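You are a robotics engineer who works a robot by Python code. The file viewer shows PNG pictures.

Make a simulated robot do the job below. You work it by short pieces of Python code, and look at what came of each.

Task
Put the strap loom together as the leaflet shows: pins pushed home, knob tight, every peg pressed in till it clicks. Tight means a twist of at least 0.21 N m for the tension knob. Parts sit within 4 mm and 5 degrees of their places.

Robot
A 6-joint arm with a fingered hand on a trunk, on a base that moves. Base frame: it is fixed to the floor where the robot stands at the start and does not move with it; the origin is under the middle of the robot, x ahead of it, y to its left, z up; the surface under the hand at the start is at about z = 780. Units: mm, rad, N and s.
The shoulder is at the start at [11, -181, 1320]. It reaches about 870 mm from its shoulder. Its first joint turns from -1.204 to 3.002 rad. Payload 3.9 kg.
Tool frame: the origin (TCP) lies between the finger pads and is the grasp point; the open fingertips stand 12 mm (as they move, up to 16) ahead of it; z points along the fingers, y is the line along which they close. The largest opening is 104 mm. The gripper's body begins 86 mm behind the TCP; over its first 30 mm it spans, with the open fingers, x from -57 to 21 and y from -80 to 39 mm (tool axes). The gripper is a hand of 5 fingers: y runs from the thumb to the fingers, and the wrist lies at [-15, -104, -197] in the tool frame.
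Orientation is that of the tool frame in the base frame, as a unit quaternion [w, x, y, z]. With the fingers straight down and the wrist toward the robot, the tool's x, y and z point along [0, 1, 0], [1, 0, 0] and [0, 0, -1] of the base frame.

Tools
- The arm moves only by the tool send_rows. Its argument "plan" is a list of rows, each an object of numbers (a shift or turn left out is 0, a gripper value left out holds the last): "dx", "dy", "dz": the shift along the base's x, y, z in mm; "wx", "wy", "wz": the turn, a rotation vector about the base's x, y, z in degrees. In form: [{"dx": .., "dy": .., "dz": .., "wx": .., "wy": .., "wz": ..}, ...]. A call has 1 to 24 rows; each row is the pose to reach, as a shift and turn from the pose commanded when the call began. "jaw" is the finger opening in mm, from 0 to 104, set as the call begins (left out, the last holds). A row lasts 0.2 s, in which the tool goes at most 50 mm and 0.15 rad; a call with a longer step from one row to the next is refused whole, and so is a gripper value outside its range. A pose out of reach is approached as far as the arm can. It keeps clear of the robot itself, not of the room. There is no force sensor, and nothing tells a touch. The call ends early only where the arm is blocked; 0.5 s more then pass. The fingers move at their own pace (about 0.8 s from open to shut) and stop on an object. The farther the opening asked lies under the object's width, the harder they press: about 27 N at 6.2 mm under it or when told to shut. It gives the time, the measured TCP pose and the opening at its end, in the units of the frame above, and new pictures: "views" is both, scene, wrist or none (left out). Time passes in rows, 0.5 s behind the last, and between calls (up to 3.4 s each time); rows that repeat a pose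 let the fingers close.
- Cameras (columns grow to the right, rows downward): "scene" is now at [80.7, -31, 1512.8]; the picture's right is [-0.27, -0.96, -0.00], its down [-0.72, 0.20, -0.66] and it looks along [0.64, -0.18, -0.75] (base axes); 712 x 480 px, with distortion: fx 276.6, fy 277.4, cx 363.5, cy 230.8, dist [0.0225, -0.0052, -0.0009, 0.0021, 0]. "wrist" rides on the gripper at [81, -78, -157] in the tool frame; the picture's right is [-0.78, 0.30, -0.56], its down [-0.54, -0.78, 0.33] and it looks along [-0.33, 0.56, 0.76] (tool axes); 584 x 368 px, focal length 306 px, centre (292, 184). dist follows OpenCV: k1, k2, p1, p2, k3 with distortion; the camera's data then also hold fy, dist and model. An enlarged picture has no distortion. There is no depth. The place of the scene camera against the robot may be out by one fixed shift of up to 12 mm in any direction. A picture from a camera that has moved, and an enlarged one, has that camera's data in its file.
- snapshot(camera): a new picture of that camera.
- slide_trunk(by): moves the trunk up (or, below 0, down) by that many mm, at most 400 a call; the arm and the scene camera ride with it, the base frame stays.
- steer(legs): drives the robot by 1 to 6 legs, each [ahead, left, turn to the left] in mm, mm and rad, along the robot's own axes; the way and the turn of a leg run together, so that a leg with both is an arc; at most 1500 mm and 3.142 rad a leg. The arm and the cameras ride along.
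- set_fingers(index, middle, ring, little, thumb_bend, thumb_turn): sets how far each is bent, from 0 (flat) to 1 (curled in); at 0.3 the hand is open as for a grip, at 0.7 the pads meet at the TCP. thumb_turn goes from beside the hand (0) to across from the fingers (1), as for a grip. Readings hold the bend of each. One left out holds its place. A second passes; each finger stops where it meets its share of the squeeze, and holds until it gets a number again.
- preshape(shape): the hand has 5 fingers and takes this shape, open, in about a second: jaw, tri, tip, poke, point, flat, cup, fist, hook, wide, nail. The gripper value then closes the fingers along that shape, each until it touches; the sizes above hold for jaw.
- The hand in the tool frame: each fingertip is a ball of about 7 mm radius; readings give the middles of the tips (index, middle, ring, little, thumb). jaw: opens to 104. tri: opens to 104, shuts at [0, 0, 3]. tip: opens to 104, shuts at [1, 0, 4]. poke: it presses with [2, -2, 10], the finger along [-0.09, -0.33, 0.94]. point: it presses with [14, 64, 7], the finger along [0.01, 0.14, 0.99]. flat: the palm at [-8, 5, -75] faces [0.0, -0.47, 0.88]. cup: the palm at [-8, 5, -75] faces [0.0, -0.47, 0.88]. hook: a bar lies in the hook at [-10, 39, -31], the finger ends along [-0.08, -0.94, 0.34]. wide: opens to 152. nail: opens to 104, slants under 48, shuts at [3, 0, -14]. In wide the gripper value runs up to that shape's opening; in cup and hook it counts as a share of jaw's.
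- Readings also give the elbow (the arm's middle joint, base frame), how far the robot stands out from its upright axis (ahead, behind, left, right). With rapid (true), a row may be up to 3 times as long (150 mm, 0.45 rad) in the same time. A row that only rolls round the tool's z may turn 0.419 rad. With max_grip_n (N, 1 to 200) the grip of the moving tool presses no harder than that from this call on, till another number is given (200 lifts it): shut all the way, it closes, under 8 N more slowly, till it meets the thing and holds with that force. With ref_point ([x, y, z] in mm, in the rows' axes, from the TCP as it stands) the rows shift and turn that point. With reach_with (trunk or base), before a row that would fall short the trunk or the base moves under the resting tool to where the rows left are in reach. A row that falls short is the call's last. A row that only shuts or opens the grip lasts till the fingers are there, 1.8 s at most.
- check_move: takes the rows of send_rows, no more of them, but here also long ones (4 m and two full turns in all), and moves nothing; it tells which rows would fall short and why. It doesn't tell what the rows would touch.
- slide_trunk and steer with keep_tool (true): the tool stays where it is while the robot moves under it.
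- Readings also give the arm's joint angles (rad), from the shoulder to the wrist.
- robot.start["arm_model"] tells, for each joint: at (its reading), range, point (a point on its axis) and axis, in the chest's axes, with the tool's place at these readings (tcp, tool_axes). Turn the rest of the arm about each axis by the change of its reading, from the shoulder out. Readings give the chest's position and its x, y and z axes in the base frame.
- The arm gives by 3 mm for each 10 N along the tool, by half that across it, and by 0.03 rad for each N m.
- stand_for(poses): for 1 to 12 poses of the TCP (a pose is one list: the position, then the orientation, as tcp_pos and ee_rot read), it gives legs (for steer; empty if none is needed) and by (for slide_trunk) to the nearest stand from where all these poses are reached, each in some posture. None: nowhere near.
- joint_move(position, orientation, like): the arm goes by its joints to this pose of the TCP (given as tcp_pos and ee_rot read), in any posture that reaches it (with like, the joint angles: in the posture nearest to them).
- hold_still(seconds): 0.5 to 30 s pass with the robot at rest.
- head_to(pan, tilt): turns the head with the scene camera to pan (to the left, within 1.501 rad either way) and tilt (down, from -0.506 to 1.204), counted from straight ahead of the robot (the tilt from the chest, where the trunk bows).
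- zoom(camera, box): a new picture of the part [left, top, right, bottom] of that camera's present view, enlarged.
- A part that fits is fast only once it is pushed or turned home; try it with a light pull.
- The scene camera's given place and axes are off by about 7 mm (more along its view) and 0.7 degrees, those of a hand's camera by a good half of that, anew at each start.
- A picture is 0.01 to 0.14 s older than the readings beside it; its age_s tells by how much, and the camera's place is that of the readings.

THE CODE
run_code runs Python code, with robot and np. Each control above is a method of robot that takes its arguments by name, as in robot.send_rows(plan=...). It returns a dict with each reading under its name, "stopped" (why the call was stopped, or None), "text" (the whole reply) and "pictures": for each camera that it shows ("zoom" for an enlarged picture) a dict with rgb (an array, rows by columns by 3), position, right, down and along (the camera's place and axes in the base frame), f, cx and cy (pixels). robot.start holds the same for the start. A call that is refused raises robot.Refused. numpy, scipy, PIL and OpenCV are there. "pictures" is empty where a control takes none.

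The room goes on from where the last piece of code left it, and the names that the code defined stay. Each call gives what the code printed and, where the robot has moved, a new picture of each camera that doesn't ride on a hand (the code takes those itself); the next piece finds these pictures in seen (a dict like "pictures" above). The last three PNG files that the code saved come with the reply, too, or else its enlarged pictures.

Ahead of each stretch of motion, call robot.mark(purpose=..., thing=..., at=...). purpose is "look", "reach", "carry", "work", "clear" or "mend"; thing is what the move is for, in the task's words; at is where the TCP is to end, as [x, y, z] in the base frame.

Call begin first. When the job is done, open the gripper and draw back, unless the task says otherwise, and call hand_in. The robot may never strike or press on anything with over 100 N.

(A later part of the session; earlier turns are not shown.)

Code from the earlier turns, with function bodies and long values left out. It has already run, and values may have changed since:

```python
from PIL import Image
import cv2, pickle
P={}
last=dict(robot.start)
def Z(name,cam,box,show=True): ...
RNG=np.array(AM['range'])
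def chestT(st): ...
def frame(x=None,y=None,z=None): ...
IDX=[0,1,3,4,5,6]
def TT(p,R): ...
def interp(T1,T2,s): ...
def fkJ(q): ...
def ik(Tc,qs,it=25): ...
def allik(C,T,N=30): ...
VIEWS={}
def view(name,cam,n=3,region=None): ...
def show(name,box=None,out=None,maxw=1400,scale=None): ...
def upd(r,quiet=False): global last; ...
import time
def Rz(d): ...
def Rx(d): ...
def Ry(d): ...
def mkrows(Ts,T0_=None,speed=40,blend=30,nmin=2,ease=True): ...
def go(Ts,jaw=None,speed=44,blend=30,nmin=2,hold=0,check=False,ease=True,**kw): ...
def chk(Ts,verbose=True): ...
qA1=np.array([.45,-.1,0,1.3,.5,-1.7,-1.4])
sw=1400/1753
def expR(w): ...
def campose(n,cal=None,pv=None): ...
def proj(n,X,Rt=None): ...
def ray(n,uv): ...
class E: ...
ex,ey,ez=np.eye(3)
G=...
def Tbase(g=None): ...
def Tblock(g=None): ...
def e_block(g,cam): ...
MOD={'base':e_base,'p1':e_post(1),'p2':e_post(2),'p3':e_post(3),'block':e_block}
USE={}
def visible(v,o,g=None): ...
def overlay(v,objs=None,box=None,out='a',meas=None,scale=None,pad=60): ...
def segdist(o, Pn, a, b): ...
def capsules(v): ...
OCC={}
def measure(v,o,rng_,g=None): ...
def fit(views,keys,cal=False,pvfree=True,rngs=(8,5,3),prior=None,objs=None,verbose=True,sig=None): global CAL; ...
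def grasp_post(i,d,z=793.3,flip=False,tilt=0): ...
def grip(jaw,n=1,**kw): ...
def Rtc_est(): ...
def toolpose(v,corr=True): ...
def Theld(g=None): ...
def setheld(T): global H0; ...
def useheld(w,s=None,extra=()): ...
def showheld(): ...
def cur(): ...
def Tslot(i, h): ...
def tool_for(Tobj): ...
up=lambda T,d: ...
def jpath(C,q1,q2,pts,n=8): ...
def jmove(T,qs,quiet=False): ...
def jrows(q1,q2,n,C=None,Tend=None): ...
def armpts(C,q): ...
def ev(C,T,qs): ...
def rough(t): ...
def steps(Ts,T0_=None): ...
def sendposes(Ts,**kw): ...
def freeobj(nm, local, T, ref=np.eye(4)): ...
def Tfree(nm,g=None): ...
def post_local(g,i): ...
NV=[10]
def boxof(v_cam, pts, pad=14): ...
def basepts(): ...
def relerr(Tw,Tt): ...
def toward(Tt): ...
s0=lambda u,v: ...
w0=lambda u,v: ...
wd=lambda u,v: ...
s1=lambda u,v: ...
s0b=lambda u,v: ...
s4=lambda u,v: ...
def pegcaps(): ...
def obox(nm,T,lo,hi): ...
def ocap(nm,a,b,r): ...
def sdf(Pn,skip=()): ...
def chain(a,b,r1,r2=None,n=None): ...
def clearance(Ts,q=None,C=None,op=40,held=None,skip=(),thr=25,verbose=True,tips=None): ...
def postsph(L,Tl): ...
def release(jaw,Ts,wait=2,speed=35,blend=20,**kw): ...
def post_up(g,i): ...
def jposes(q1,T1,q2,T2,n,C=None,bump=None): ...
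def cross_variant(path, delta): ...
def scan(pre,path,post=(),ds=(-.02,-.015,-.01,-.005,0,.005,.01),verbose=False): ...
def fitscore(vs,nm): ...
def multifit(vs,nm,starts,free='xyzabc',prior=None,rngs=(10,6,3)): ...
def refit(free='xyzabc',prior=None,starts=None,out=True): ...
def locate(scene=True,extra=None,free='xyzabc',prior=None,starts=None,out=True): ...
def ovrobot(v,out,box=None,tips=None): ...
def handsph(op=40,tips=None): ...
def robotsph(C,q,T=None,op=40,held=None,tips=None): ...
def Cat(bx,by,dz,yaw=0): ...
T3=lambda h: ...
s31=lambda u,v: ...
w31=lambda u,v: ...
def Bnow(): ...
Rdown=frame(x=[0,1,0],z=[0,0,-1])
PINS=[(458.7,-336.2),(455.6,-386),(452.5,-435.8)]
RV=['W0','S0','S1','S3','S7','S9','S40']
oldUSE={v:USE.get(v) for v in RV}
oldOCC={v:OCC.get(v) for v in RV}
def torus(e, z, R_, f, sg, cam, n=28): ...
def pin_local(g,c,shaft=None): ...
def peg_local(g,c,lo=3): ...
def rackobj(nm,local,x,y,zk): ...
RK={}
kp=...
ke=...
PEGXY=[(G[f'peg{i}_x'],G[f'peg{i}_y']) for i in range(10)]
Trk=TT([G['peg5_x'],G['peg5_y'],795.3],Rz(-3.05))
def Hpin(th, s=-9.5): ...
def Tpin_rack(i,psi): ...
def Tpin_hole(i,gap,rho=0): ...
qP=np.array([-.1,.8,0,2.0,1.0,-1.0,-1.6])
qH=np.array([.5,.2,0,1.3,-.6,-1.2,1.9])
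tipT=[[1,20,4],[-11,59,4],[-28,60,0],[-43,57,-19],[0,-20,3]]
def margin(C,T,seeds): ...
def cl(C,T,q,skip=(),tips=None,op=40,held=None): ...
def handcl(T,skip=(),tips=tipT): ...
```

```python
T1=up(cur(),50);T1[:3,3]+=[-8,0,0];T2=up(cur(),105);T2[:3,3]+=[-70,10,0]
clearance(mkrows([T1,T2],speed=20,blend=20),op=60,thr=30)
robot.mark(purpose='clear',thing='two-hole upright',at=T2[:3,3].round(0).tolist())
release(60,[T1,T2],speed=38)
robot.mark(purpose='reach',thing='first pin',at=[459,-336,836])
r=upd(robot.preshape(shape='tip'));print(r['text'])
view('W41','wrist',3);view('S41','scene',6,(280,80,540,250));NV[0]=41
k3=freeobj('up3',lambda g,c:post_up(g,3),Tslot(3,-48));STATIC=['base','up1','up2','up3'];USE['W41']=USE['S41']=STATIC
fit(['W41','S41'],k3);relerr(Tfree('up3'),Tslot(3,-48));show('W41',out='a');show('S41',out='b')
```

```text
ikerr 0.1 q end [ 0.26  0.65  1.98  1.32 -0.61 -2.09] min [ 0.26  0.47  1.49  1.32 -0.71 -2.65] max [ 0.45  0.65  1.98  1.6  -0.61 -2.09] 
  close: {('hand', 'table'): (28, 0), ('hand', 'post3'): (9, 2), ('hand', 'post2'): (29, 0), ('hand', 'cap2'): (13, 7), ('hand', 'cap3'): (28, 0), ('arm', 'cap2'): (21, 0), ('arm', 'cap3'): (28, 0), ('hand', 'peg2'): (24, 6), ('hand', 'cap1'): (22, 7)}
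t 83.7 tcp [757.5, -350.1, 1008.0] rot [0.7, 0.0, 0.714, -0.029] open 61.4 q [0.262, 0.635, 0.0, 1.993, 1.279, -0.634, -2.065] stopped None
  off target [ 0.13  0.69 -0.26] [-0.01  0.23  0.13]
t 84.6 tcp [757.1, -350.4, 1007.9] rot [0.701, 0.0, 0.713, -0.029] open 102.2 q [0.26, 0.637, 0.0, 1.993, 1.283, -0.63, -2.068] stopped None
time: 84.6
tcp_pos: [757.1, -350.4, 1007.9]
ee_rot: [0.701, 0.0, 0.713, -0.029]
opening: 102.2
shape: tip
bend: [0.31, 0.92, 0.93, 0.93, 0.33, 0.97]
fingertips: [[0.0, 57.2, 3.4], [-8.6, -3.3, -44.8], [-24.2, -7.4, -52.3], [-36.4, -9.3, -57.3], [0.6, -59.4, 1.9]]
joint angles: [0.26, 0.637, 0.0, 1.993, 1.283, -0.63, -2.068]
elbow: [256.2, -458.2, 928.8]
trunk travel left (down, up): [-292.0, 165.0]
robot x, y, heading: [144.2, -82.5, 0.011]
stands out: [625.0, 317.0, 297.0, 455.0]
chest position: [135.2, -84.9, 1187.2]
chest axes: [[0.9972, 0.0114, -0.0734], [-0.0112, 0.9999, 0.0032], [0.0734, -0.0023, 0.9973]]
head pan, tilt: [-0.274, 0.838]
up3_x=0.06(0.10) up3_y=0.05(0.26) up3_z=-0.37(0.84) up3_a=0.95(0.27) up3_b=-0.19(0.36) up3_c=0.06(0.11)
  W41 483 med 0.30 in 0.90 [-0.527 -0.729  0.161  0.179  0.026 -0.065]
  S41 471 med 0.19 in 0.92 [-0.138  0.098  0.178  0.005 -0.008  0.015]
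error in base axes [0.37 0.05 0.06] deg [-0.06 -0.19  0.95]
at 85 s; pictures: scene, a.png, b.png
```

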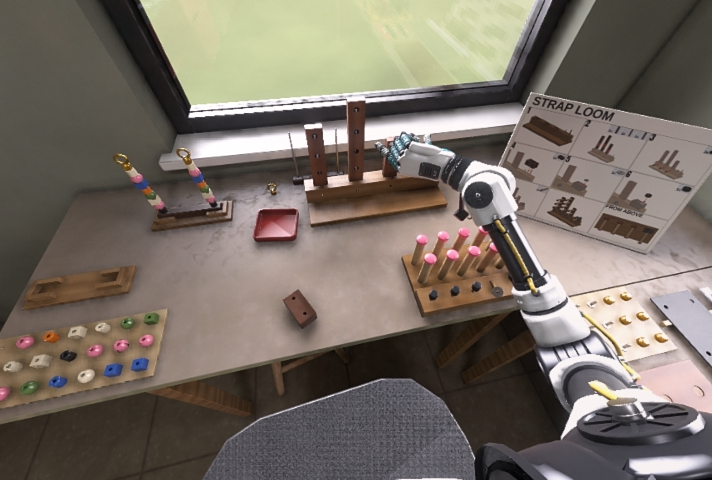

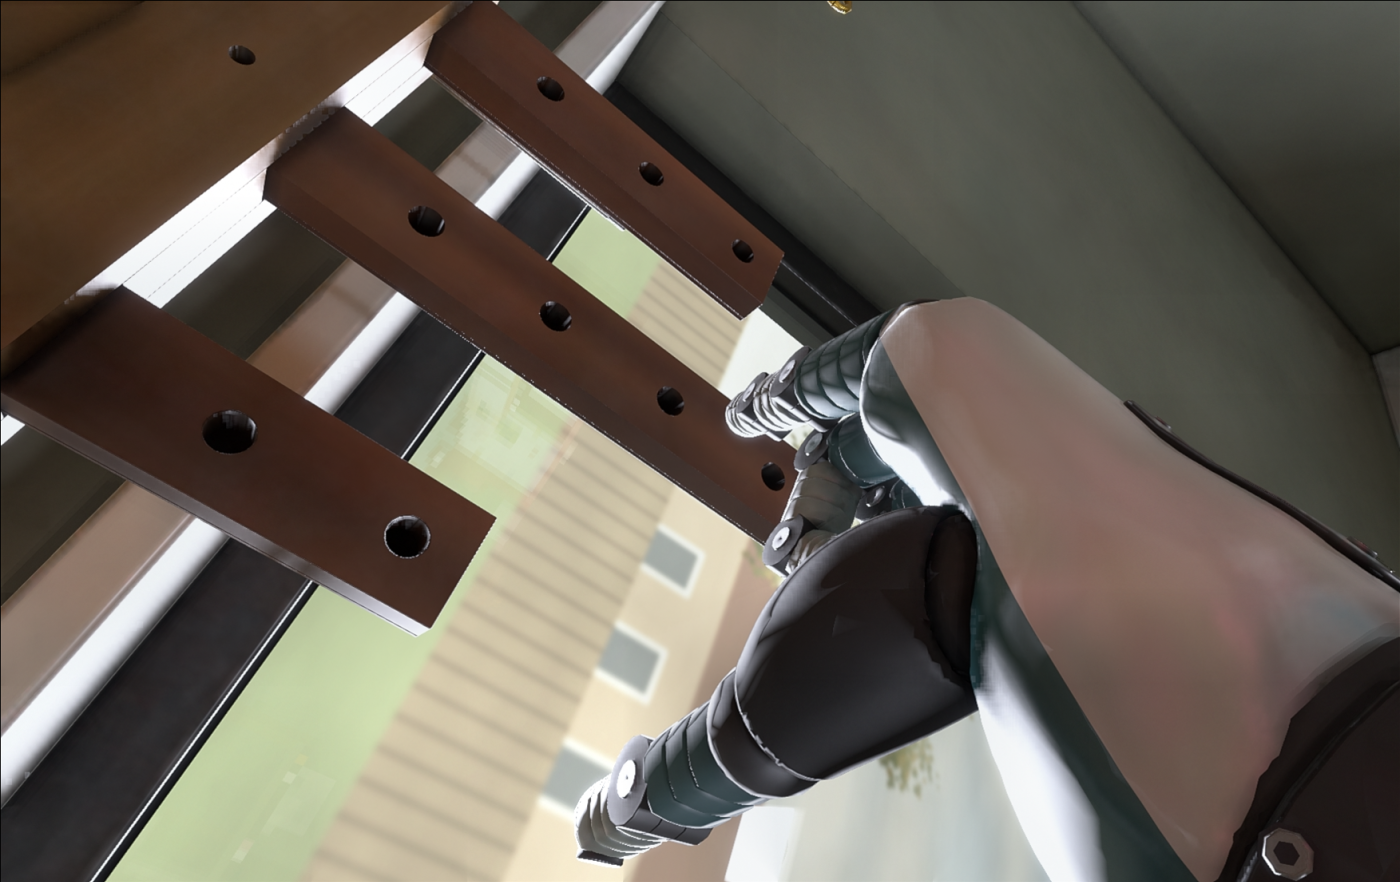

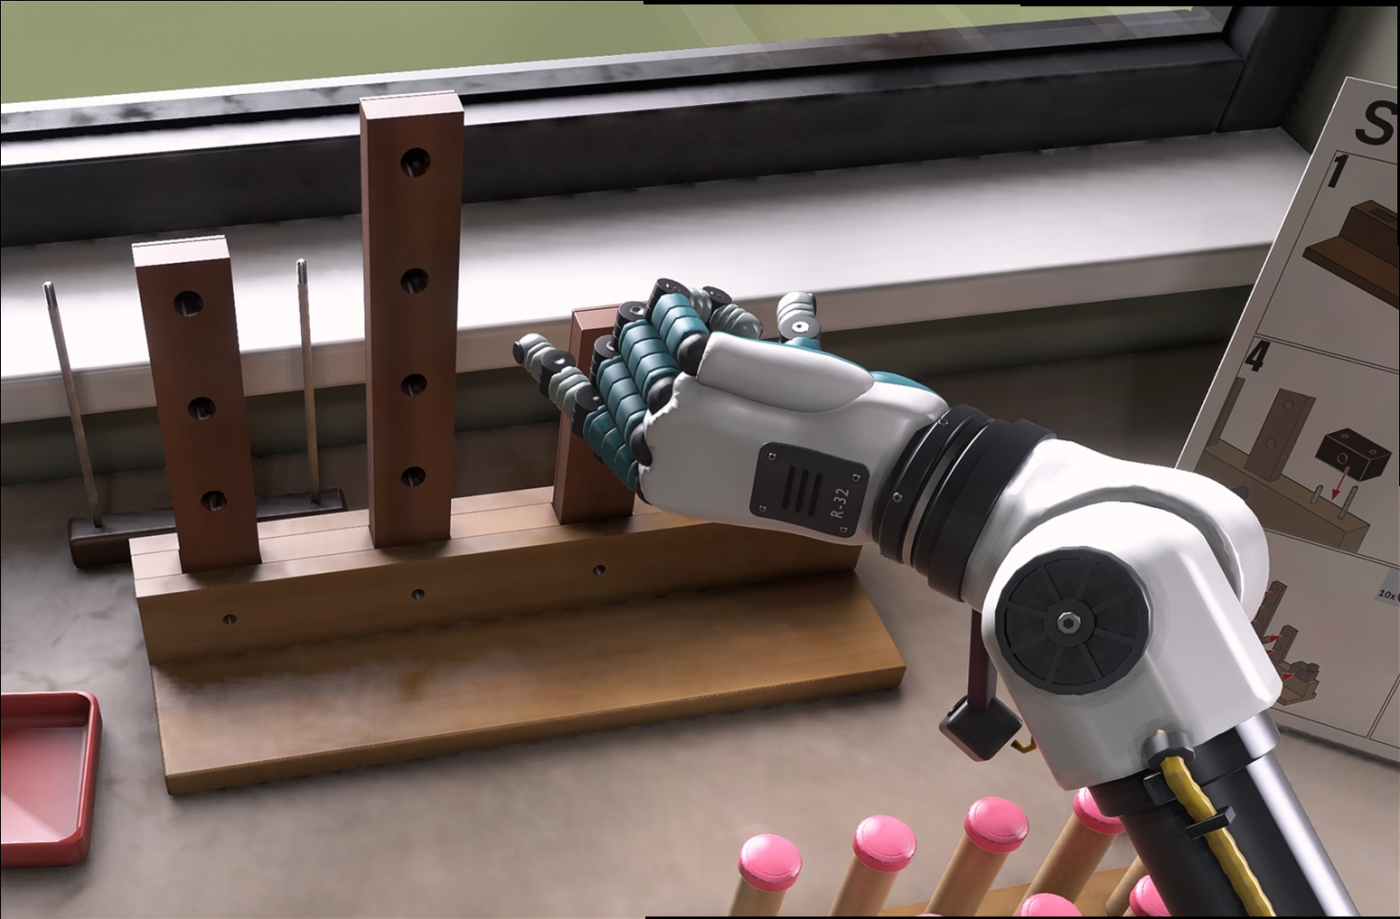

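```python
Tt=toolpose('W41');Ti_=np.linalg.inv(Tt);sc=1400/P['S41']['rgb'].shape[1]
def ontoolx(v,uv,x,Ti_=Ti_):
    o,d=ray(v,uv);o=(Ti_@[*o,1])[:3];d=Ti_[:3,:3]@d;return (o+d*(x-o[0])/d[0]).round(0)
for nm,uv,x in[('mid PIP',(812,450),-2),('mid DIP',(783,538),-2),('idx PIP',(790,370),14),('idx DIP',(752,388),10),('ring PIP',(878,496),-19),('thumb IP',(628,778),9)]: print(nm,ontoolx('W41',np.array(uv)/sw,x))
for nm,uv,x in[('lit PIP',(668,289),-48),('lit DIP',(712,294),-45),('ring PIP',(632,310),-34),('mid PIP',(605,345),-17),('idx PIP',(590,402),-1),('idx DIP',(553,362),-4),('lit MCP',(692,350),-48),('thumb IP',(800,325),-8)]: print(nm,ontoolx('S41',np.array(uv)/sc,x))
```

```text
mid PIP [ -2.  29. -34.]
mid DIP [ -2.   4. -32.]
idx PIP [ 14.  41. -40.]
idx DIP [ 10.  51. -15.]
ring PIP [-19.  24. -41.]
thumb IP [  9. -53. -19.]
lit PIP [-48.  16. -38.]
lit DIP [-45.  -1. -42.]
ring PIP [-34.  26. -28.]
mid PIP [-17.  35. -24.]
idx PIP [ -1.  44. -38.]
idx DIP [ -4.  53. -12.]
lit MCP [-48.  20. -77.]
thumb IP [ -8. -51. -19.]
at 85 s; pictures: none, as the robot has not moved
```

```python
SHAPE=['tip']
def handsph(op=40,tips=None):
    h=op/2+7;S_=[];KN=[(10,33,-72),(-8,33,-72),(-26,28,-75),(-42,20,-77)];sh=SHAPE[0]
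    act={'jaw':[[6,h,3.5],[-11,h,4],[-28,h,0],[-43,h+2,-12]],'tip':[[0.5,h,3.5]],'tri':[[8.5,h,3.5],[-8.5,h,3.5]]}[sh]
    CUR={1:[(-10,31,-30),(-9,4,-31),(-8.6,-3,-45)],2:[(-26,25,-35),(-25,-1,-37),(-24,-7,-52)],3:[(-42,16,-40),(-39,-3,-44),(-36,-9,-57)]}
    for i,kn in enumerate(KN):
        if i<len(act):
            t=np.array(act[i],float);pip=np.array([(t[0]+kn[0])/2,40+0.12*t[1]-2*i,-34-(i==3)*10]);dip=(t+pip)/2+[0,4,3];S_+=[chain(t,dip,7.5,9),chain(dip,pip,9,10),chain(pip,kn,10,11)]
        else:
            a,b,c=CUR[i];S_+=[chain(kn,a,11,10),chain(a,b,10,9),chain(b,c,9,7.5)]
    t=np.array([0.5,-h,3]);ip=np.array([0,-h*0.55-21,-19]);S_+=[chain(t,ip,7.5,10.5),chain(ip,(0,-44,-45),10.5,13),chain((0,-44,-45),(0,-38,-85),14,21)]
    for x in(-36,-16,4): S_.append(chain((x,20,-84),(x*0.7-5,-35,-118),18,24))
    S_+=[chain((-15,-52,-128),(-15,-104,-197),34,45),chain((84,-81,-163),(84,-82,-165),19),chain((70,-84,-170),(10,-90,-175),10)]
    return np.concatenate(S_)
def handcl(T,skip=(),op=30):
    H=handsph(op);Pn=H[:,:3]@T[:3,:3].T+T[:3,3];r={nm:(d-H[:,3]).min() for nm,d in sdf(Pn,skip).items()};k=min(r,key=r.get);return round(r[k]),k
for th in(-35,-25,20,30,40,50):
    H=np.linalg.inv(Hpin(th))
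    print(th,'rack',[(psi,handcl(Tpin_rack(0,psi)@H,['pin0'])[0],handcl(Tpin_rack(1,psi)@H,['pin0','pin1'])[0],handcl(Tpin_rack(2,psi)@H,['pin0','pin1','pin2'])[0]) for psi in(range(-90,91,15) if th>0 else range(90,271,15))])
    print('   hole',[(rho,handcl(Tpin_hole(2,0,rho)@H,['beam','post3'],op=18)) for rho in((-30,-15,0,15,30,45,60) if th>0 else (135,150,165,180,195,210))])
```

```text
-35 rack [(90, 6, -12, -12), (105, 15, 0, 0), (120, 19, 9, 9), (135, 19, 19, 19), (150, 14, 14, 16), (165, 7, 7, 15), (180, 2, 2, 14), (195, 2, 2, 15), (210, 5, 5, 16), (225, 1, 1, 16), (240, -2, -2, 9), (255, -2, -2, 3), (270, -2, -2, -3)]
   hole [(135, (-1, 'foot')), (150, (7, 'foot')), (165, (14, 'foot')), (180, (19, 'foot')), (195, (15, 'foot')), (210, (6, 'table'))]
-25 rack [(90, 2, -9, -9), (105, 12, -3, -3), (120, 19, 6, 6), (135, 19, 17, 17), (150, 13, 13, 16), (165, 6, 7, 15), (180, 3, 3, 14), (195, 4, 4, 15), (210, 10, 10, 16), (225, 7, 7, 13), (240, 6, 6, 8), (255, 4, 4, 4), (270, -5, -5, -5)]
   hole [(135, (-5, 'foot')), (150, (5, 'foot')), (165, (13, 'foot')), (180, (11, 'cap2')), (195, (-4, 'table')), (210, (-23, 'table'))]
20 rack [(-90, 2, 2, 2), (-75, 7, 7, 7), (-60, 7, 7, 7), (-45, 5, 5, 5), (-30, 4, 5, 4), (-15, 6, 6, 6), (0, 7, 7, 11), (15, 7, 7, 14), (30, 11, 11, 16), (45, 9, 9, 9), (60, -1, -1, -1), (75, -5, -5, -5), (90, -10, -10, -10)]
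   hole [(-30, (-9, 'table')), (-15, (-4, 'foot')), (0, (-9, 'foot')), (15, (-12, 'foot')), (30, (-14, 'foot')), (45, (-13, 'foot')), (60, (-12, 'foot'))]
30 rack [(-90, 3, 0, 0), (-75, 9, 6, 6), (-60, 12, 12, 12), (-45, 12, 12, 12), (-30, 13, 13, 13), (-15, 10, 10, 15), (0, 6, 6, 14), (15, 5, 5, 15), (30, 8, 8, 16), (45, 14, 14, 14), (60, 4, 4, 3), (75, -7, -7, -7), (90, -12, -12, -12)]
   hole [(-30, (7, 'foot')), (-15, (6, 'foot')), (0, (1, 'foot')), (15, (-3, 'foot')), (30, (-5, 'foot')), (45, (-6, 'foot')), (60, (-9, 'foot'))]
40 rack [(-90, 5, 0, 0), (-75, 12, 5, 5), (-60, 17, 14, 14), (-45, 19, 19, 19), (-30, 15, 15, 17), (-15, 11, 11, 15), (0, 6, 6, 14), (15, 3, 3, 15), (30, 4, 4, 16), (45, 10, 10, 18), (60, 6, 6, 6), (75, -6, -4, -4), (90, -17, -17, -17)]
   hole [(-30, (11, 'foot')), (-15, (15, 'foot')), (0, (12, 'foot')), (15, (8, 'foot')), (30, (4, 'foot')), (45, (2, 'foot')), (60, (-6, 'foot'))]
50 rack [(-90, 6, -2, -2), (-75, 15, 5, 5), (-60, 19, 16, 16), (-45, 19, 19, 19), (-30, 15, 15, 17), (-15, 11, 11, 15), (0, 6, 6, 14), (15, 1, 1, 15), (30, 1, 1, 16), (45, 5, 5, 17), (60, 8, 8, 8), (75, -16, -4, -4), (90, -16, -16, -16)]
   hole [(-30, (11, 'foot')), (-15, (15, 'foot')), (0, (19, 'foot')), (15, (14, 'foot')), (30, (11, 'foot')), (45, (3, 'foot')), (60, (-5, 'foot'))]
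at 85 s; pictures: none, as the robot has not moved
```

```python
seedP=[qP,np.array([-.5,1.0,0,2.1,.8,-.8,-.9]),np.array([0,.5,0,2.2,.9,-.9,-1.2])];seedH=[qH]
res=[];t=time.time()
for th,psi,rho in[(48,-45,10),(48,-55,10),(42,-50,0)]:
  H=np.linalg.inv(Hpin(th));PP=[up(Tpin_rack(i,psi)@H,dz) for i in(0,2) for dz in(0,45)];HH=[Tpin_hole(i,g_,rho)@H for i,g_ in((0,-3),(0,60),(2,-3))]
  for bx in(80,110,140):
    for by in(-80,-20,40,100,160):
      for dz in(0,-50,-100,-130):
        for yaw in(-0.3,-0.15,0,0.15):
            Cc=Cat(bx,by,dz,yaw);m=1
            for T,sd in [(T,seedH) for T in HH]+[(T,seedP) for T in PP]:
                m=min(m,margin(Cc,T,sd)[0])
                if m<0.05:break
            if m>=0.05: res.append((round(m,3),th,psi,rho,bx,by,dz,yaw))
print(time.time()-t)
for r_ in sorted(res,reverse=True)[:25]: print(r_)
```

```text
3.5576043128967285
at 85 s; pictures: none, as the robot has not moved
```

```python
th,psi,rho=48,-50,10;H=np.linalg.inv(Hpin(th))
for st in[(110,100,-50,0),(140,100,-100,-0.2),(140,160,-130,-0.3),(60,100,-200,0),(20,60,-250,0)]:
    Cc=Cat(*st);print(st)
    for nm,T in[('pick0',Tpin_rack(0,psi)@H),('pick2',Tpin_rack(2,psi)@H),('hole0',Tpin_hole(0,0,rho)@H),('hole2',Tpin_hole(2,0,rho)@H)]:
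        print('  ',nm,[(q[IDX].round(2).tolist(),round(float(np.linalg.det(fkJ(q)[2])),1)) for q in allik(Cc,T,25)])
```

```text
(110, 100, -50, 0)
   pick0 [([-0.74, 0.96, 1.86, -0.73, -0.3, 0.64], -0.2), ([-0.77, 1.44, 2.09, 2.72, 0.6, -2.36], 0.6)]
   pick2 []
   hole0 [([0.77, -0.08, 0.53, -0.86, -0.87, 2.41], -2.7), ([0.73, 0.08, 0.87, 2.59, 1.02, -1.08], 3.5)]
   hole2 []
(140, 100, -100, -0.2)
   pick0 [([-1.06, 1.79, 1.97, -1.0, -0.68, 1.5], 0.6), ([-0.56, 0.84, 2.17, 0.07, -0.49, -0.35], -0.5), ([-1.03, 2.18, 2.27, 2.57, 1.0, -1.73], -0.6)]
   pick2 []
   hole0 [([0.73, -0.29, 0.8, -0.89, -0.98, 2.17], -3.9), ([0.7, -0.12, 1.12, 2.54, 1.13, -1.29], 4.2)]
   hole2 [([0.85, 0.05, 0.65, -0.51, -0.81, 1.95], -2.7)]
(140, 160, -130, -0.3)
   pick0 [([-0.8, 1.72, 1.85, -1.19, -0.35, 1.65], 0.2), ([-0.45, 1.05, 2.13, 0.32, -0.43, -0.42], -0.4)]
   pick2 [([-0.52, 1.32, 1.83, 0.42, -0.08, -0.29], -0.2), ([-0.41, 1.25, 1.58, -0.8, 0.2, 0.87], 0.3), ([-0.51, 1.68, 1.83, 2.73, 0.08, -2.25], -0.1), ([-0.74, 1.83, 1.54, -2.06, -0.31, 2.69], 0.3)]
   hole0 [([0.81, -0.29, 0.81, -0.8, -0.98, 2.02], -3.8), ([0.79, -0.11, 1.1, 2.63, 1.13, -1.41], 4.2)]
   hole2 [([1.08, 0.05, 0.38, -0.49, -0.69, 1.88], -1.3)]
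(60, 100, -200, 0)
   pick0 []
   pick2 []
   hole0 [([0.91, 0.11, 1.27, 2.7, 1.41, -1.33], 4.9), ([0.93, -0.11, 1.02, -0.68, -1.27, 2.02], -5.0)]
   hole2 [([0.97, 0.27, 0.93, -0.31, -1.12, 1.84], -4.0)]
(20, 60, -250, 0)
   pick0 []
   pick2 []
   hole0 [([1.11, -0.18, 0.97, -0.74, -1.35, 2.02], -5.1), ([1.09, 0.02, 1.25, 2.62, 1.5, -1.35], 4.8)]
   hole2 [([1.12, 0.2, 0.98, -0.37, -1.25, 1.82], -4.5)]
at 85 s; pictures: none, as the robot has not moved
```

```python
def psis(th,i):
    H=np.linalg.inv(Hpin(th));return [psi for psi in range(-80,61,10) if handcl(Tpin_rack(i,psi)@H,[f'pin{j}' for j in range(i+1)])[0]>=9]
def rhos(th):
    H=np.linalg.inv(Hpin(th));return [r for r in(-15,0,12,25) if handcl(Tpin_hole(0,0,r)@H,['beam'],op=18)[0]>=9]
opts={th:([psis(th,i) for i in(0,2)],rhos(th)) for th in(35,42,50,58)};print(opts)
seedP=[np.array([-.3,.8,0,2.0,.8,-.9,-.6]),np.array([0,.5,0,1.9,.9,-1.0,-2.2])]
res=[];t=time.time()
for bx in(110,150,190):
  for by in(-40,40,120,200):
    for dz in(30,-20,-70,-130):
      for yaw in(-0.45,-0.3,-0.15,0,0.2):
        Cc=Cat(bx,by,min(dz,0),yaw);Cc[2,3]+=max(dz,0)
        for th,(ps_,rs_) in opts.items():
            H=np.linalg.inv(Hpin(th));ms=[]
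            for i in(0,2):
                ms.append(max((margin(Cc,Tpin_hole(i,-2,r)@H,seedH)[0],r) for r in rs_) if rs_ else (-1,0))
                if ms[-1][0]<0.05:break
            if ms[-1][0]<0.05: continue
            for i,pp in zip((2,0),ps_[::-1]):
                ms.append(max((margin(Cc,up(Tpin_rack(i,p)@H,40),seedP)[0],p) for p in pp[::2]) if pp else (-1,0))
                if ms[-1][0]<0.05:break
            if ms[-1][0]>=0.05: res.append((round(min(m[0] for m in ms),3),th,(bx,by,dz,yaw),[(round(a,2),b) for a,b in ms]))
print(time.time()-t)
for r_ in sorted(res,reverse=True)[:25]: print(r_)
```

```text
{35: ([[-80, -70, -60, -50, -40, -30, -20, -10, 40, 50], [-60, -50, -40, -30, -20, -10, 0, 10, 20, 30, 40, 50]], [-15]), 42: ([[-80, -70, -60, -50, -40, -30, -20, -10, 50], [-60, -50, -40, -30, -20, -10, 0, 10, 20, 30, 40, 50]], [-15, 0, 12]), 50: ([[-80, -70, -60, -50, -40, -30, -20, -10], [-60, -50, -40, -30, -20, -10, 0, 10, 20, 30, 40, 50]], [-15, 0, 12, 25]), 58: ([[-80, -70, -60, -50, -40, -30, -20, -10], [-70, -60, -50, -40, -30, -20, -10, 0, 10, 20, 30, 40, 50, 60]], [-15, 0, 12, 25])}
24.63003182411194
(np.float64(0.174), 58, (150, 40, 30, 0.2), [(np.float64(0.27), 25), (np.float64(0.25), 25), (np.float64(0.17), -70), (np.float64(0.32), -80)])
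(np.float64(0.146), 58, (110, -40, -20, 0.2), [(np.float64(0.15), 25), (np.float64(0.33), 25), (np.float64(0.28), -70), (np.float64(0.2), -60)])
(np.float64(0.139), 58, (110, -40, -70, 0.2), [(np.float64(0.14), 25), (np.float64(0.45), 25), (np.float64(0.17), -70), (np.float64(0.19), -60)])
(np.float64(0.134), 42, (110, 120, -70, 0), [(np.float64(0.15), 12), (np.float64(0.15), 12), (np.float64(0.16), 20), (np.float64(0.13), -80)])
(np.float64(0.132), 58, (150, -40, 30, 0.2), [(np.float64(0.13), 25), (np.float64(0.38), 25), (np.float64(0.27), -70), (np.float64(0.19), -60)])
(np.float64(0.123), 58, (150, -40, -20, 0.2), [(np.float64(0.12), 25), (np.float64(0.48), 25), (np.float64(0.2), -70), (np.float64(0.18), -60)])
(np.float64(0.122), 58, (110, 40, -20, 0.2), [(np.float64(0.28), 25), (np.float64(0.2), 12), (np.float64(0.12), -70), (np.float64(0.36), -80)])
(np.float64(0.117), 50, (110, -40, -20, 0.2), [(np.float64(0.13), 25), (np.float64(0.39), 25), (np.float64(0.12), -60), (np.float64(0.25), -60)])
(np.float64(0.116), 50, (150, -40, 30, 0.2), [(np.float64(0.12), 25), (np.float64(0.37), 25), (np.float64(0.15), -60), (np.float64(0.18), -80)])
(np.float64(0.108), 58, (190, -40, 30, 0.2), [(np.float64(0.11), 25), (np.float64(0.47), 25), (np.float64(0.18), -70), (np.float64(0.21), -60)])
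(np.float64(0.102), 50, (110, -40, 30, 0.2), [(np.float64(0.1), 25), (np.float64(0.21), 25), (np.float64(0.18), -60), (np.float64(0.2), -80)])
(np.float64(0.102), 35, (150, 120, -70, 0), [(np.float64(0.13), -15), (np.float64(0.1), -15), (np.float64(0.13), 20), (np.float64(0.15), 40)])
(np.float64(0.094), 50, (190, 120, 30, 0), [(np.float64(0.21), 25), (np.float64(0.13), 12), (np.float64(0.09), -60), (np.float64(0.25), -80)])
(np.float64(0.089), 58, (190, -40, -20, 0.2), [(np.float64(0.1), 25), (np.float64(0.52), 25), (np.float64(0.09), -70), (np.float64(0.16), -60)])
(np.float64(0.084), 58, (110, 40, -70, 0), [(np.float64(0.08), 25), (np.float64(0.19), 12), (np.float64(0.14), -70), (np.float64(0.28), -80)])
(np.float64(0.081), 58, (150, 40, -20, 0), [(np.float64(0.08), 25), (np.float64(0.25), 12), (np.float64(0.2), -70), (np.float64(0.28), -80)])
(np.float64(0.079), 58, (190, 40, 30, 0), [(np.float64(0.08), 25), (np.float64(0.3), 25), (np.float64(0.21), -70), (np.float64(0.24), -80)])
(np.float64(0.078), 58, (190, 40, 30, 0.2), [(np.float64(0.26), 25), (np.float64(0.43), 25), (np.float64(0.08), -70), (np.float64(0.29), -80)])
(np.float64(0.077), 58, (190, 120, -20, -0.15), [(np.float64(0.08), 25), (np.float64(0.12), 12), (np.float64(0.14), -70), (np.float64(0.24), -80)])
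(np.float64(0.074), 58, (150, -40, -70, 0.2), [(np.float64(0.11), 25), (np.float64(0.52), 25), (np.float64(0.07), -70), (np.float64(0.17), -60)])
(np.float64(0.072), 42, (150, 120, -20, 0), [(np.float64(0.16), 12), (np.float64(0.14), 12), (np.float64(0.07), 20), (np.float64(0.21), -80)])
(np.float64(0.068), 50, (110, 40, -70, 0), [(np.float64(0.07), 25), (np.float64(0.3), 25), (np.float64(0.07), 20), (np.float64(0.25), -80)])
(np.float64(0.067), 50, (190, 40, 30, 0), [(np.float64(0.07), 25), (np.float64(0.34), 25), (np.float64(0.16), -60), (np.float64(0.25), -80)])
(np.float64(0.065), 58, (190, 40, -20, 0), [(np.float64(0.06), 25), (np.float64(0.44), 25), (np.float64(0.16), -70), (np.float64(0.26), -80)])
(np.float64(0.061), 58, (110, 120, -130, -0.15), [(np.float64(0.06), 25), (np.float64(0.08), 0), (np.float64(0.09), 10), (np.float64(0.22), -80)])
at 85 s; pictures: none, as the robot has not moved
```

```python
def Cat2(bx,by,dz,yaw):
    Cc=Cat(bx,by,min(dz,0),yaw);Cc[2,3]+=max(dz,0);return Cc
res=[]
Tk=Tblock()@TT([0,0,24],frame(x=[-1,0,0],z=[0,0,-1]))
for th in(55,60):
  H=np.linalg.inv(Hpin(th))
  for bx in(125,150,175):
    for by in(-10,15,40,65):
      for dz in(0,30):
        for yaw in(0.1,0.2,0.3):
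            Cc=Cat2(bx,by,dz,yaw)
            ms=[margin(Cc,Tpin_hole(i,g_,22)@H,seedH)[0] for i,g_ in((0,-2),(0,55),(2,-2))]+[margin(Cc,up(Tpin_rack(i,p)@H,u_),seedP)[0] for i,p in((0,-72),(2,-66)) for u_ in(0,45)]
            res.append((round(min(ms),3),th,(bx,by,dz,yaw),np.round(ms,2).tolist(),round(margin(Cc,Tk,[qA1])[0],2)))
for r_ in sorted(res,reverse=True)[:12]: print(r_)
_,th,st,_,_=sorted(res,reverse=True)[0];H=np.linalg.inv(Hpin(th));Cc=Cat2(*st)
for i,p in((0,-72),(1,-66),(2,-66)):
    for T,sd,sk in[(Tpin_rack(i,p)@H,seedP,[f'pin{j}' for j in range(i+1)]),(Tpin_hole(i,0,22)@H,seedH,[])]:
        q=margin(Cc,T,sd)[1];print(ev(Cc,T,q),{k[0][0]+':'+k[1]:v[0] for k,v in clearance([T],q=q,C=Cc,op=28,thr=22,verbose=False,skip=sk)[0].items()})
```

```text
(np.float64(0.174), 60, (150, 15, 30, 0.2), [0.21, 0.19, 0.29, 0.27, 0.27, 0.25, 0.17], np.float64(0.15))
(np.float64(0.169), 60, (125, -10, 30, 0.3), [0.27, 0.24, 0.27, 0.3, 0.31, 0.26, 0.17], np.float64(0.2))
(np.float64(0.168), 55, (125, 15, 30, 0.2), [0.21, 0.19, 0.17, 0.25, 0.27, 0.21, 0.2], np.float64(0.16))
(np.float64(0.162), 60, (175, 65, 30, 0.1), [0.2, 0.18, 0.23, 0.24, 0.25, 0.23, 0.16], np.float64(0.1))
(np.float64(0.162), 60, (125, 15, 0, 0.2), [0.22, 0.19, 0.25, 0.27, 0.28, 0.25, 0.16], np.float64(0.1))
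(np.float64(0.15), 60, (125, -10, 30, 0.2), [0.16, 0.15, 0.15, 0.26, 0.27, 0.24, 0.26], np.float64(0.16))
(np.float64(0.147), 60, (125, -10, 0, 0.2), [0.18, 0.15, 0.29, 0.27, 0.28, 0.25, 0.21], np.float64(0.1))
(np.float64(0.142), 60, (150, 40, 30, 0.2), [0.26, 0.23, 0.24, 0.27, 0.28, 0.25, 0.14], np.float64(0.15))
(np.float64(0.14), 55, (125, -10, 30, 0.2), [0.18, 0.14, 0.23, 0.25, 0.26, 0.21, 0.24], np.float64(0.16))
(np.float64(0.138), 60, (150, 40, 0, 0.1), [0.16, 0.14, 0.25, 0.24, 0.25, 0.22, 0.18], np.float64(0.04))
(np.float64(0.137), 60, (150, -10, 30, 0.2), [0.17, 0.14, 0.33, 0.27, 0.27, 0.25, 0.2], np.float64(0.15))
(np.float64(0.135), 55, (150, 15, 30, 0.2), [0.2, 0.17, 0.34, 0.25, 0.26, 0.23, 0.14], np.float64(0.15))
[-0.67, 0.23, 1.69, -1.36, -0.69, 0.72] e0 sv0.27 elbow [  40. -268. 1081.] fore [ 277. -219.  896.] wrist [ 308. -211.  949.] {'h:peg5': 17, 'h:rack2': 19}
[0.59, 0.01, 0.74, -0.45, -1.03, 2.26] e0 sv0.34 elbow [ 402. -120. 1091.] fore [684. -67. 988.] wrist [ 701. -120. 1015.] {'h:beam': 1, 'h:foot': 11, 'h:post1': 14}
[-0.76, 0.47, 1.65, -1.38, -0.64, 0.96] e0 sv0.25 elbow [  48. -341. 1118.] fore [ 260. -302.  903.] wrist [ 293. -277.  949.] {'h:peg5': 13, 'h:peg6': 20, 'h:rack2': 19}
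[0.54, 0.18, 0.81, -0.26, -1.0, 2.13] e0 sv0.37 elbow [ 397. -179. 1085.] fore [ 686. -164.  991.] wrist [ 695. -219. 1015.] {'h:beam': 1, 'h:foot': 11, 'h:post2': 14}
[-0.81, 0.63, 1.58, -1.38, -0.65, 1.16] e0 sv0.25 elbow [  66. -383. 1146.] fore [ 257. -361.  910.] wrist [ 291. -327.  949.] {'h:peg6': 13, 'h:peg7': 20, 'h:rack2': 19}
[0.55, 0.35, 0.71, -0.07, -0.9, 1.99] e0 sv0.30 elbow [ 405. -231. 1102.] fore [ 688. -261.  993.] wrist [ 690. -319. 1015.] {'h:beam': 1, 'h:foot': 11, 'h:post3': 15}
at 85 s; pictures: none, as the robot has not moved
```

```python
r=upd(robot.slide_trunk(by=160));print(last['chest position'],last['trunk travel left (down, up)'])
r=upd(robot.steer(legs=[[15,106,0.185]]));print(last['robot x, y, heading'],last['chest position'],last['chest axes'])
TH=60;HP=Hpin(TH);Hi=np.linalg.inv(HP);C=chestT(last)
for i,p in((0,-72),(1,-66),(2,-66)):
    for T,sd in[(up(Tpin_rack(i,p)@Hi,45),seedP),(Tpin_rack(i,p)@Hi,seedP),(Tpin_hole(i,55,22)@Hi,seedH),(Tpin_hole(i,0,22)@Hi,seedH)]:
        m,q=margin(C,T,sd);print(round(m,2),ev(C,T,q))
```

```text
t 87.2 tcp [757.1, -350.1, 1165.9] rot [0.703, -0.002, 0.71, -0.029] open 103.9 q [0.25, 0.578, 0.0, 1.915, 1.3, -0.67, -2.143] stopped None
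[113.7, -85.5, 1348.4] [-452.0, 5.0]
t 89.1 tcp [799.9, -124.3, 1167.6] rot [0.703, -0.069, 0.707, 0.036] open 103.9 q [0.251, 0.579, 0.0, 1.916, 1.3, -0.67, -2.14] stopped None
[144.1, 26.6, 0.201] [119.8, 16.8, 1347.5] [[0.9805, 0.1966, -0.001], [-0.1966, 0.9805, 0.0022], [0.0014, -0.002, 1.0]]
0.28 [-0.73, 0.29, 1.87, -1.18, -0.75, 0.54] e0 sv0.28 elbow [  27. -278. 1092.] fore [ 281. -209.  938.] wrist [ 308. -211.  994.]
0.27 [-0.67, 0.27, 1.69, -1.33, -0.7, 0.72] e0 sv0.27 elbow [  39. -268. 1080.] fore [ 277. -219.  896.] wrist [ 308. -211.  949.]
0.2 [0.37, 0.0, 1.09, -0.43, -1.15, 2.2] e0 sv0.45 elbow [ 340. -120. 1052.] fore [632. -62. 989.] wrist [ 646. -117. 1015.]
0.23 [0.6, 0.03, 0.72, -0.44, -1.02, 2.25] e0 sv0.33 elbow [ 402. -116. 1092.] fore [684. -66. 989.] wrist [ 701. -120. 1015.]
0.24 [-0.86, 0.59, 1.82, -1.19, -0.73, 0.85] e0 sv0.26 elbow [  44. -365. 1147.] fore [ 261. -296.  944.] wrist [ 293. -277.  994.]
0.25 [-0.77, 0.5, 1.64, -1.36, -0.64, 0.97] e0 sv0.25 elbow [  49. -340. 1120.] fore [ 260. -302.  903.] wrist [ 293. -277.  949.]
0.4 [0.32, 0.2, 1.14, -0.22, -1.13, 2.12] e0 sv0.48 elbow [ 334. -188. 1051.] fore [ 631. -160.  991.] wrist [ 640. -216. 1015.]
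0.35 [0.55, 0.2, 0.78, -0.25, -0.99, 2.11] e0 sv0.35 elbow [ 398. -174. 1088.] fore [ 687. -163.  991.] wrist [ 695. -219. 1015.]
0.17 [-0.94, 0.79, 1.75, -1.18, -0.76, 1.09] e0 sv0.28 elbow [  72. -412. 1189.] fore [ 257. -358.  953.] wrist [ 291. -327.  994.]
0.25 [-0.82, 0.66, 1.57, -1.37, -0.65, 1.17] e0 sv0.25 elbow [  67. -380. 1148.] fore [ 256. -362.  911.] wrist [ 291. -327.  949.]
0.48 [0.3, 0.4, 1.08, 0.0, -1.04, 2.04] e0 sv0.48 elbow [ 335. -251. 1067.] fore [ 631. -259.  992.] wrist [ 635. -316. 1015.]
0.27 [0.59, 0.36, 0.65, -0.06, -0.87, 1.97] e0 sv0.27 elbow [ 409. -224. 1108.] fore [ 689. -261.  994.] wrist [ 690. -319. 1015.]
at 89 s; pictures: scene
```

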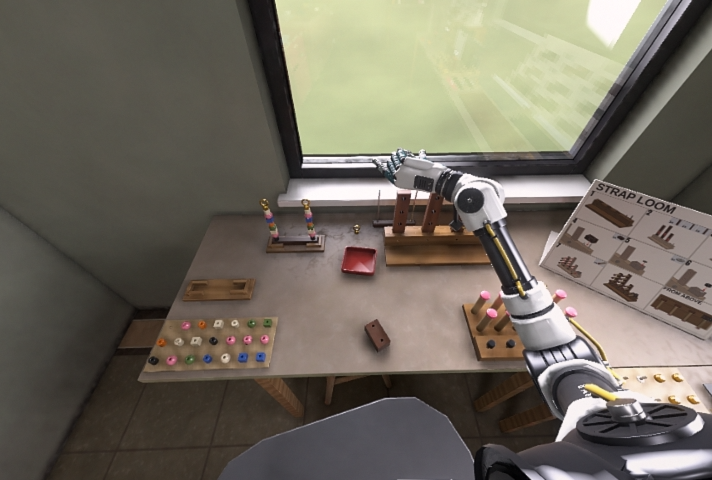

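```python
def planpath(pre,q_goal_seed,T_goal,post=(),mode='joint',bump=None,lift=0):
    C=chestT(last);Ci=np.linalg.inv(C);q=np.array(last['joint angles']);T=cur()
    for Tn in pre: q=ik(Ci@Tn,q,60)[0];T=Tn
    if not pre: q=ik(Ci@T,q,60)[0]
    qg,e=ik(Ci@T_goal,q_goal_seed,80);assert e<1,(qg,e)
    if mode=='joint': mid=[p[0] for p in jposes(q,T,qg,T_goal,14,bump=bump)]
    else: mid=[interp(T,T_goal,s) for s in np.linspace(0,1,15)[1:]]
    if lift: mid=[up(M,lift*4*s*(1-s)) for M,s in zip(mid,np.linspace(0,1,15)[1:])]
    return list(pre)+mid+list(post)
def vet(Ts,speed=48,blend=25,thr=25,**kw):
    ps=mkrows(Ts,speed=speed,blend=blend);w,qs=clearance(ps,thr=thr,**kw)
    sv=min(np.linalg.svd(fkJ(q)[2],compute_uv=False)[-1] for q in qs);dq=np.abs(np.diff(qs,axis=0)).max() if len(qs)>1 else 0
    k=int(np.ceil(len(ps)/24));t=chk(ps[::-1][::k][::-1],False);print(' rows',len(ps),'sv %.2f dq %.2f'%(sv,dq),t[:220]);return t.startswith('every'),w
Tg=Tpin_rack(0,-72)@Hi;Tp=up(Tg@TT([0,0,-35],np.eye(3)),12)
for mode in('joint','cart'):
    Ts=planpath([],seedP[0]*0+[-.7,.25,0,1.8,-1.25,-.7,.6],Tp,mode=mode);vet(Ts+[Tg],op=36)
```

```text
ikerr 0.1 q end [-0.67  0.27  1.69 -1.33 -0.7   0.72] min [-0.69  0.19  1.69 -1.33 -0.71 -2.11] max [ 0.23  0.59  1.9   1.29 -0.65  0.72] 
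  close: {('hand', 'peg0'): (10, 10), ('hand', 'cap0'): (11, 9), ('hand', 'peg5'): (6, 11), ('hand', 'cap5'): (4, 10), ('hand', 'pin0'): (8, 14), ('hand', 'rack2'): (19, 14)}
 rows 15 sv 0.24 dq 0.33 every row is in reach
ikerr 0.1 q end [-0.67  0.27  1.69 -1.33 -0.7   0.72] min [-0.7   0.18  1.69 -1.33 -0.7  -2.08] max [ 0.18  0.6   2.14  1.26 -0.28  0.72] 
  close: {('hand', 'peg5'): (15, 12), ('hand', 'pin0'): (8, 12), ('hand', 'cap5'): (24, 12), ('hand', 'rack2'): (19, 12)}
 rows 13 sv 0.07 dq 0.61 every row is in reach
at 89 s; pictures: scene
```

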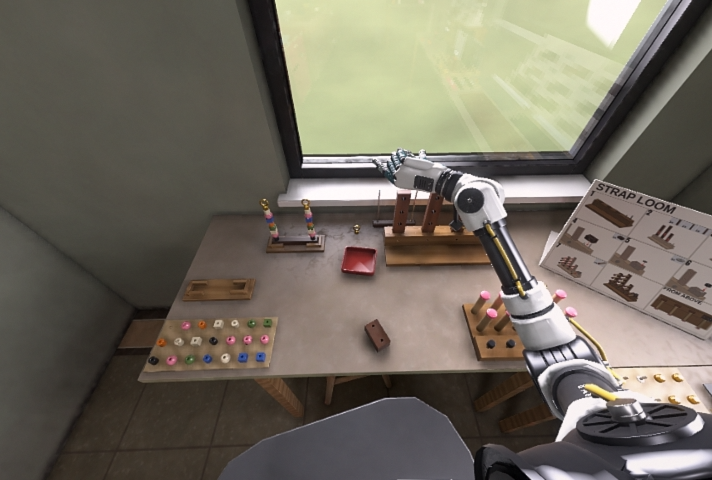

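```python
qPk=np.array([-.7,.25,0,1.8,-1.25,-.7,.6])
Tp0=up(Tg@TT([0,0,-75],np.eye(3)),25);Tp=Tg@TT([0,0,-25],np.eye(3))
Ts=planpath([],qPk,Tp0,post=[Tp],lift=25);ok,w=vet(Ts,speed=42,op=36)
if ok and all(v[0]>12 for v in w.values()):
    go(Ts,jaw=34,speed=42,blend=25);print(last['fingertips'])
    view('W42','wrist',3);view('S42','scene',6,(440,270,580,380));NV[0]=42
    USE['W42']=USE['S42']=['pin0','pin1','pin2','peg5','peg6','peg0']
    fit(['W42','S42'],[],rngs=(8,5,3));overlay('W42',box=(0,0,1753,1105),out='a');overlay('S42',box=(0,0,840,660),out='b')
```

```text
ikerr 0.1 q end [-0.69  0.2   1.76 -1.34 -0.7   0.64] min [-0.73  0.06  1.76 -1.34 -0.75 -2.11] max [ 0.23  0.59  2.02  1.29 -0.66  0.64] 
  close: {('hand', 'pin0'): (19, 16)}
 rows 17 sv 0.24 dq 0.31 every row is in reach
t 93.6 tcp [450.1, -309.3, 849.5] rot [0.405, 0.51, 0.701, -0.293] open 32.5 q [-0.684, 0.173, 0.0, 1.77, -1.349, -0.7, 0.616] stopped None
  off target [0.41 2.61 0.15] [ 0.1  -0.13 -0.01]
[[0.6, 24.0, 3.9], [-9.3, -3.4, -47.2], [-25.1, -7.2, -56.1], [-37.5, -8.2, -61.6], [-0.3, -24.9, 3.6]]

  W42 191 med 0.41 in 0.90 [-0.187 -0.013 -0.703  0.041  0.086 -0.055]
  S42 352 med 0.30 in 0.86 [ 0.154 -0.404 -0.208 -0.051  0.004  0.01 ]
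a box (0, 0, 1753, 1105) scale 0.799
b box (0, 0, 840, 660) scale 1.527
at 94 s; pictures: scene, a.png, b.png
```

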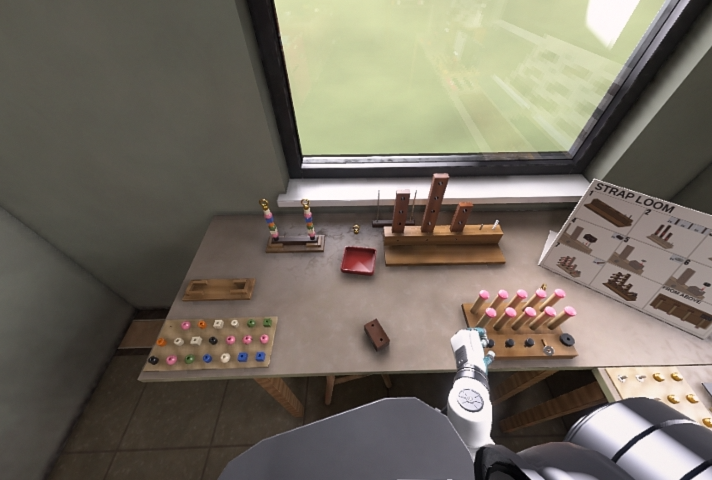

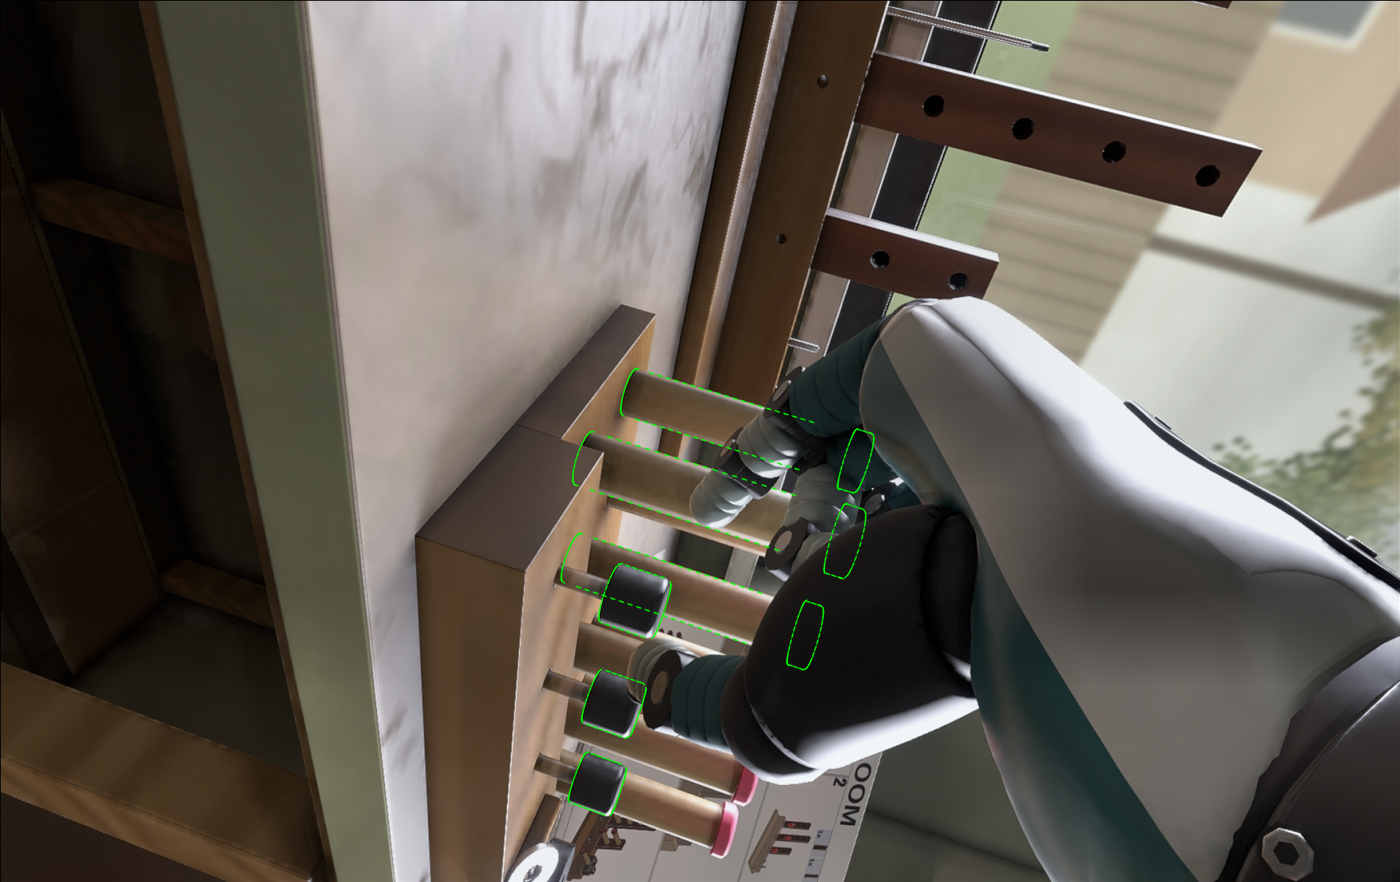

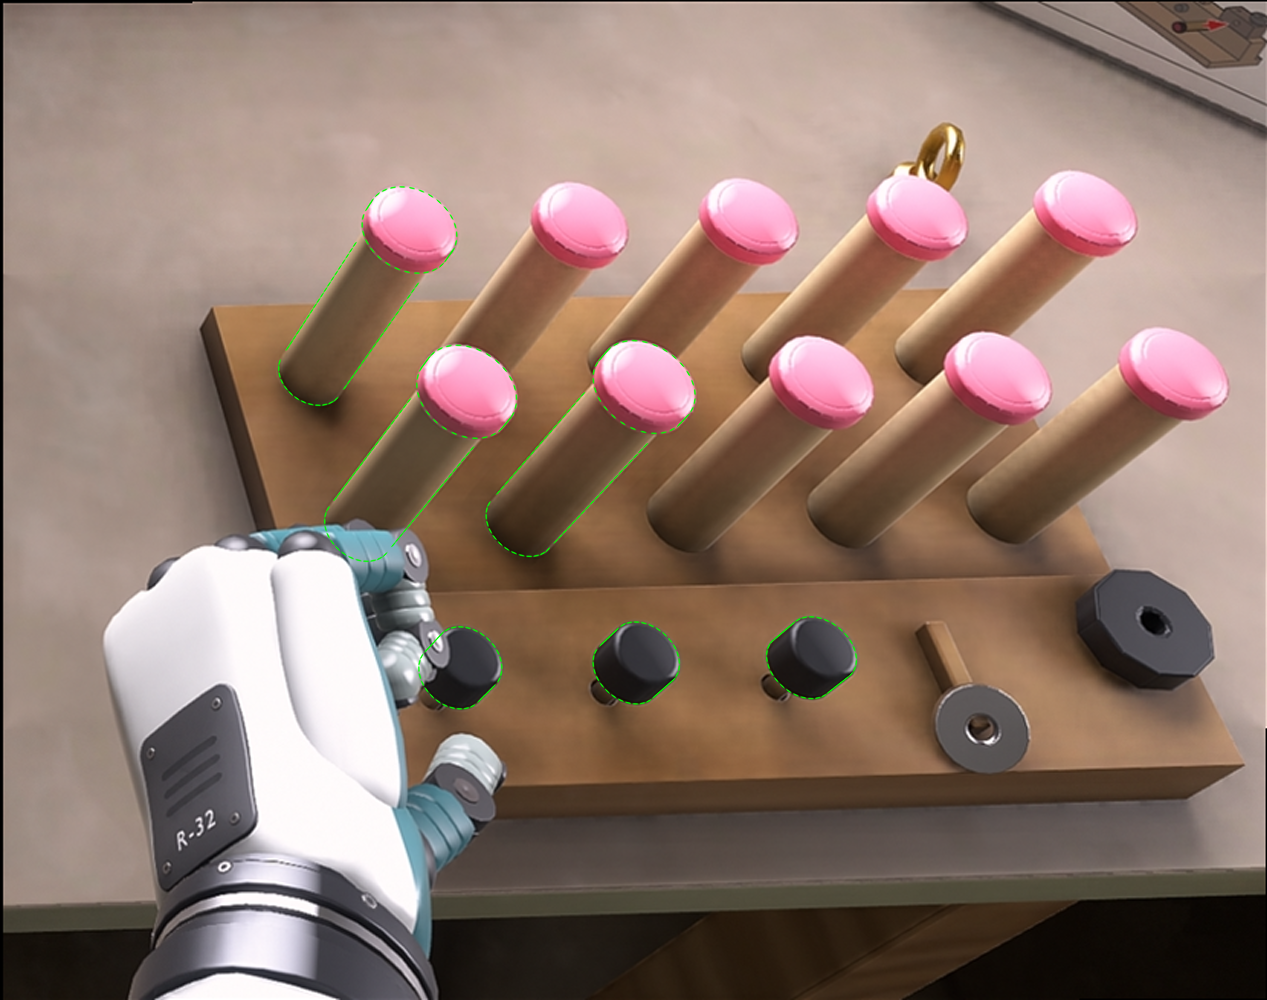

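```python
ws=[v for v in VIEWS if VIEWS[v]=='wrist' and v in P];seen_t=set();dd=[]
for v in ws:
    if P[v]['state']['time'] in seen_t: continue
    seen_t.add(P[v]['state']['time']);T=toolpose(v,False);dd.append(T[:3,:3].T@(P[v]['tcp']-T[:3,3]))
dd=np.array(dd);print(len(dd),dd.mean(0),dd.std(0))
TCPOFF=dd.mean(0)
def Hpin(th,s=-9.5):
    R=Ry(th);return TT(np.array([0.7,0,3.7])+TCPOFF-R[:,2]*s,R)
HP=Hpin(TH,-9.0);Hi=np.linalg.inv(HP)
def true2cmd(T,w): return T@np.linalg.inv(toolpose(w))@cur()
Tg=Tpin_rack(0,-72)@Hi
go(true2cmd(Tg,'W42'),speed=12)
view('W43','wrist',3);USE['W43']=['pin0','pin1','pin2','peg5','peg6','peg0'];NV[0]=43
fit(['W43'],[],rngs=(8,5,3));print((np.linalg.inv(toolpose('W43'))@Tpin_rack(0,-72)@[0,0,-9,1])[:3])
im=P['W43']['rgb'].copy();Tt=toolpose('W43');an=np.linspace(0,2*np.pi,40);R,t=campose('W43')
for tp in([0.7,24,3.7],[0.7,-24,3.7]):
    c=(Tt@[*(np.array(tp)+TCPOFF),1])[:3];d=(c-t)/np.linalg.norm(c-t);e1=np.cross(d,ez);e1/=np.linalg.norm(e1);e2=np.cross(d,e1)
    cv2.polylines(im,[proj('W43',c+7*(np.outer(np.cos(an),e1)+np.outer(np.sin(an),e2))).astype(np.int32)],True,(0,255,0),1)
Image.fromarray(im[520:960,660:1100]).resize((1100,1100),Image.BICUBIC).save('a.png');Z('b','scene',[460,310,540,364])
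```

```text
30 [-0.301 -0.081 -0.562] [1.022 0.922 0.971]
t 94.9 tcp [457.9, -333.5, 838.5] rot [0.405, 0.509, 0.7, -0.295] open 32.5 q [-0.668, 0.25, 0.0, 1.702, -1.34, -0.7, 0.696] stopped None
  off target [-0.96  1.25 -0.77] [-0.22 -0.03 -0.01]

  W43 156 med 0.46 in 0.81 [-0.378 -0.86   0.002 -0.014  0.018 -0.096]
[0.151 0.953 3.798]
at 95 s; pictures: scene, a.png, b.png
```

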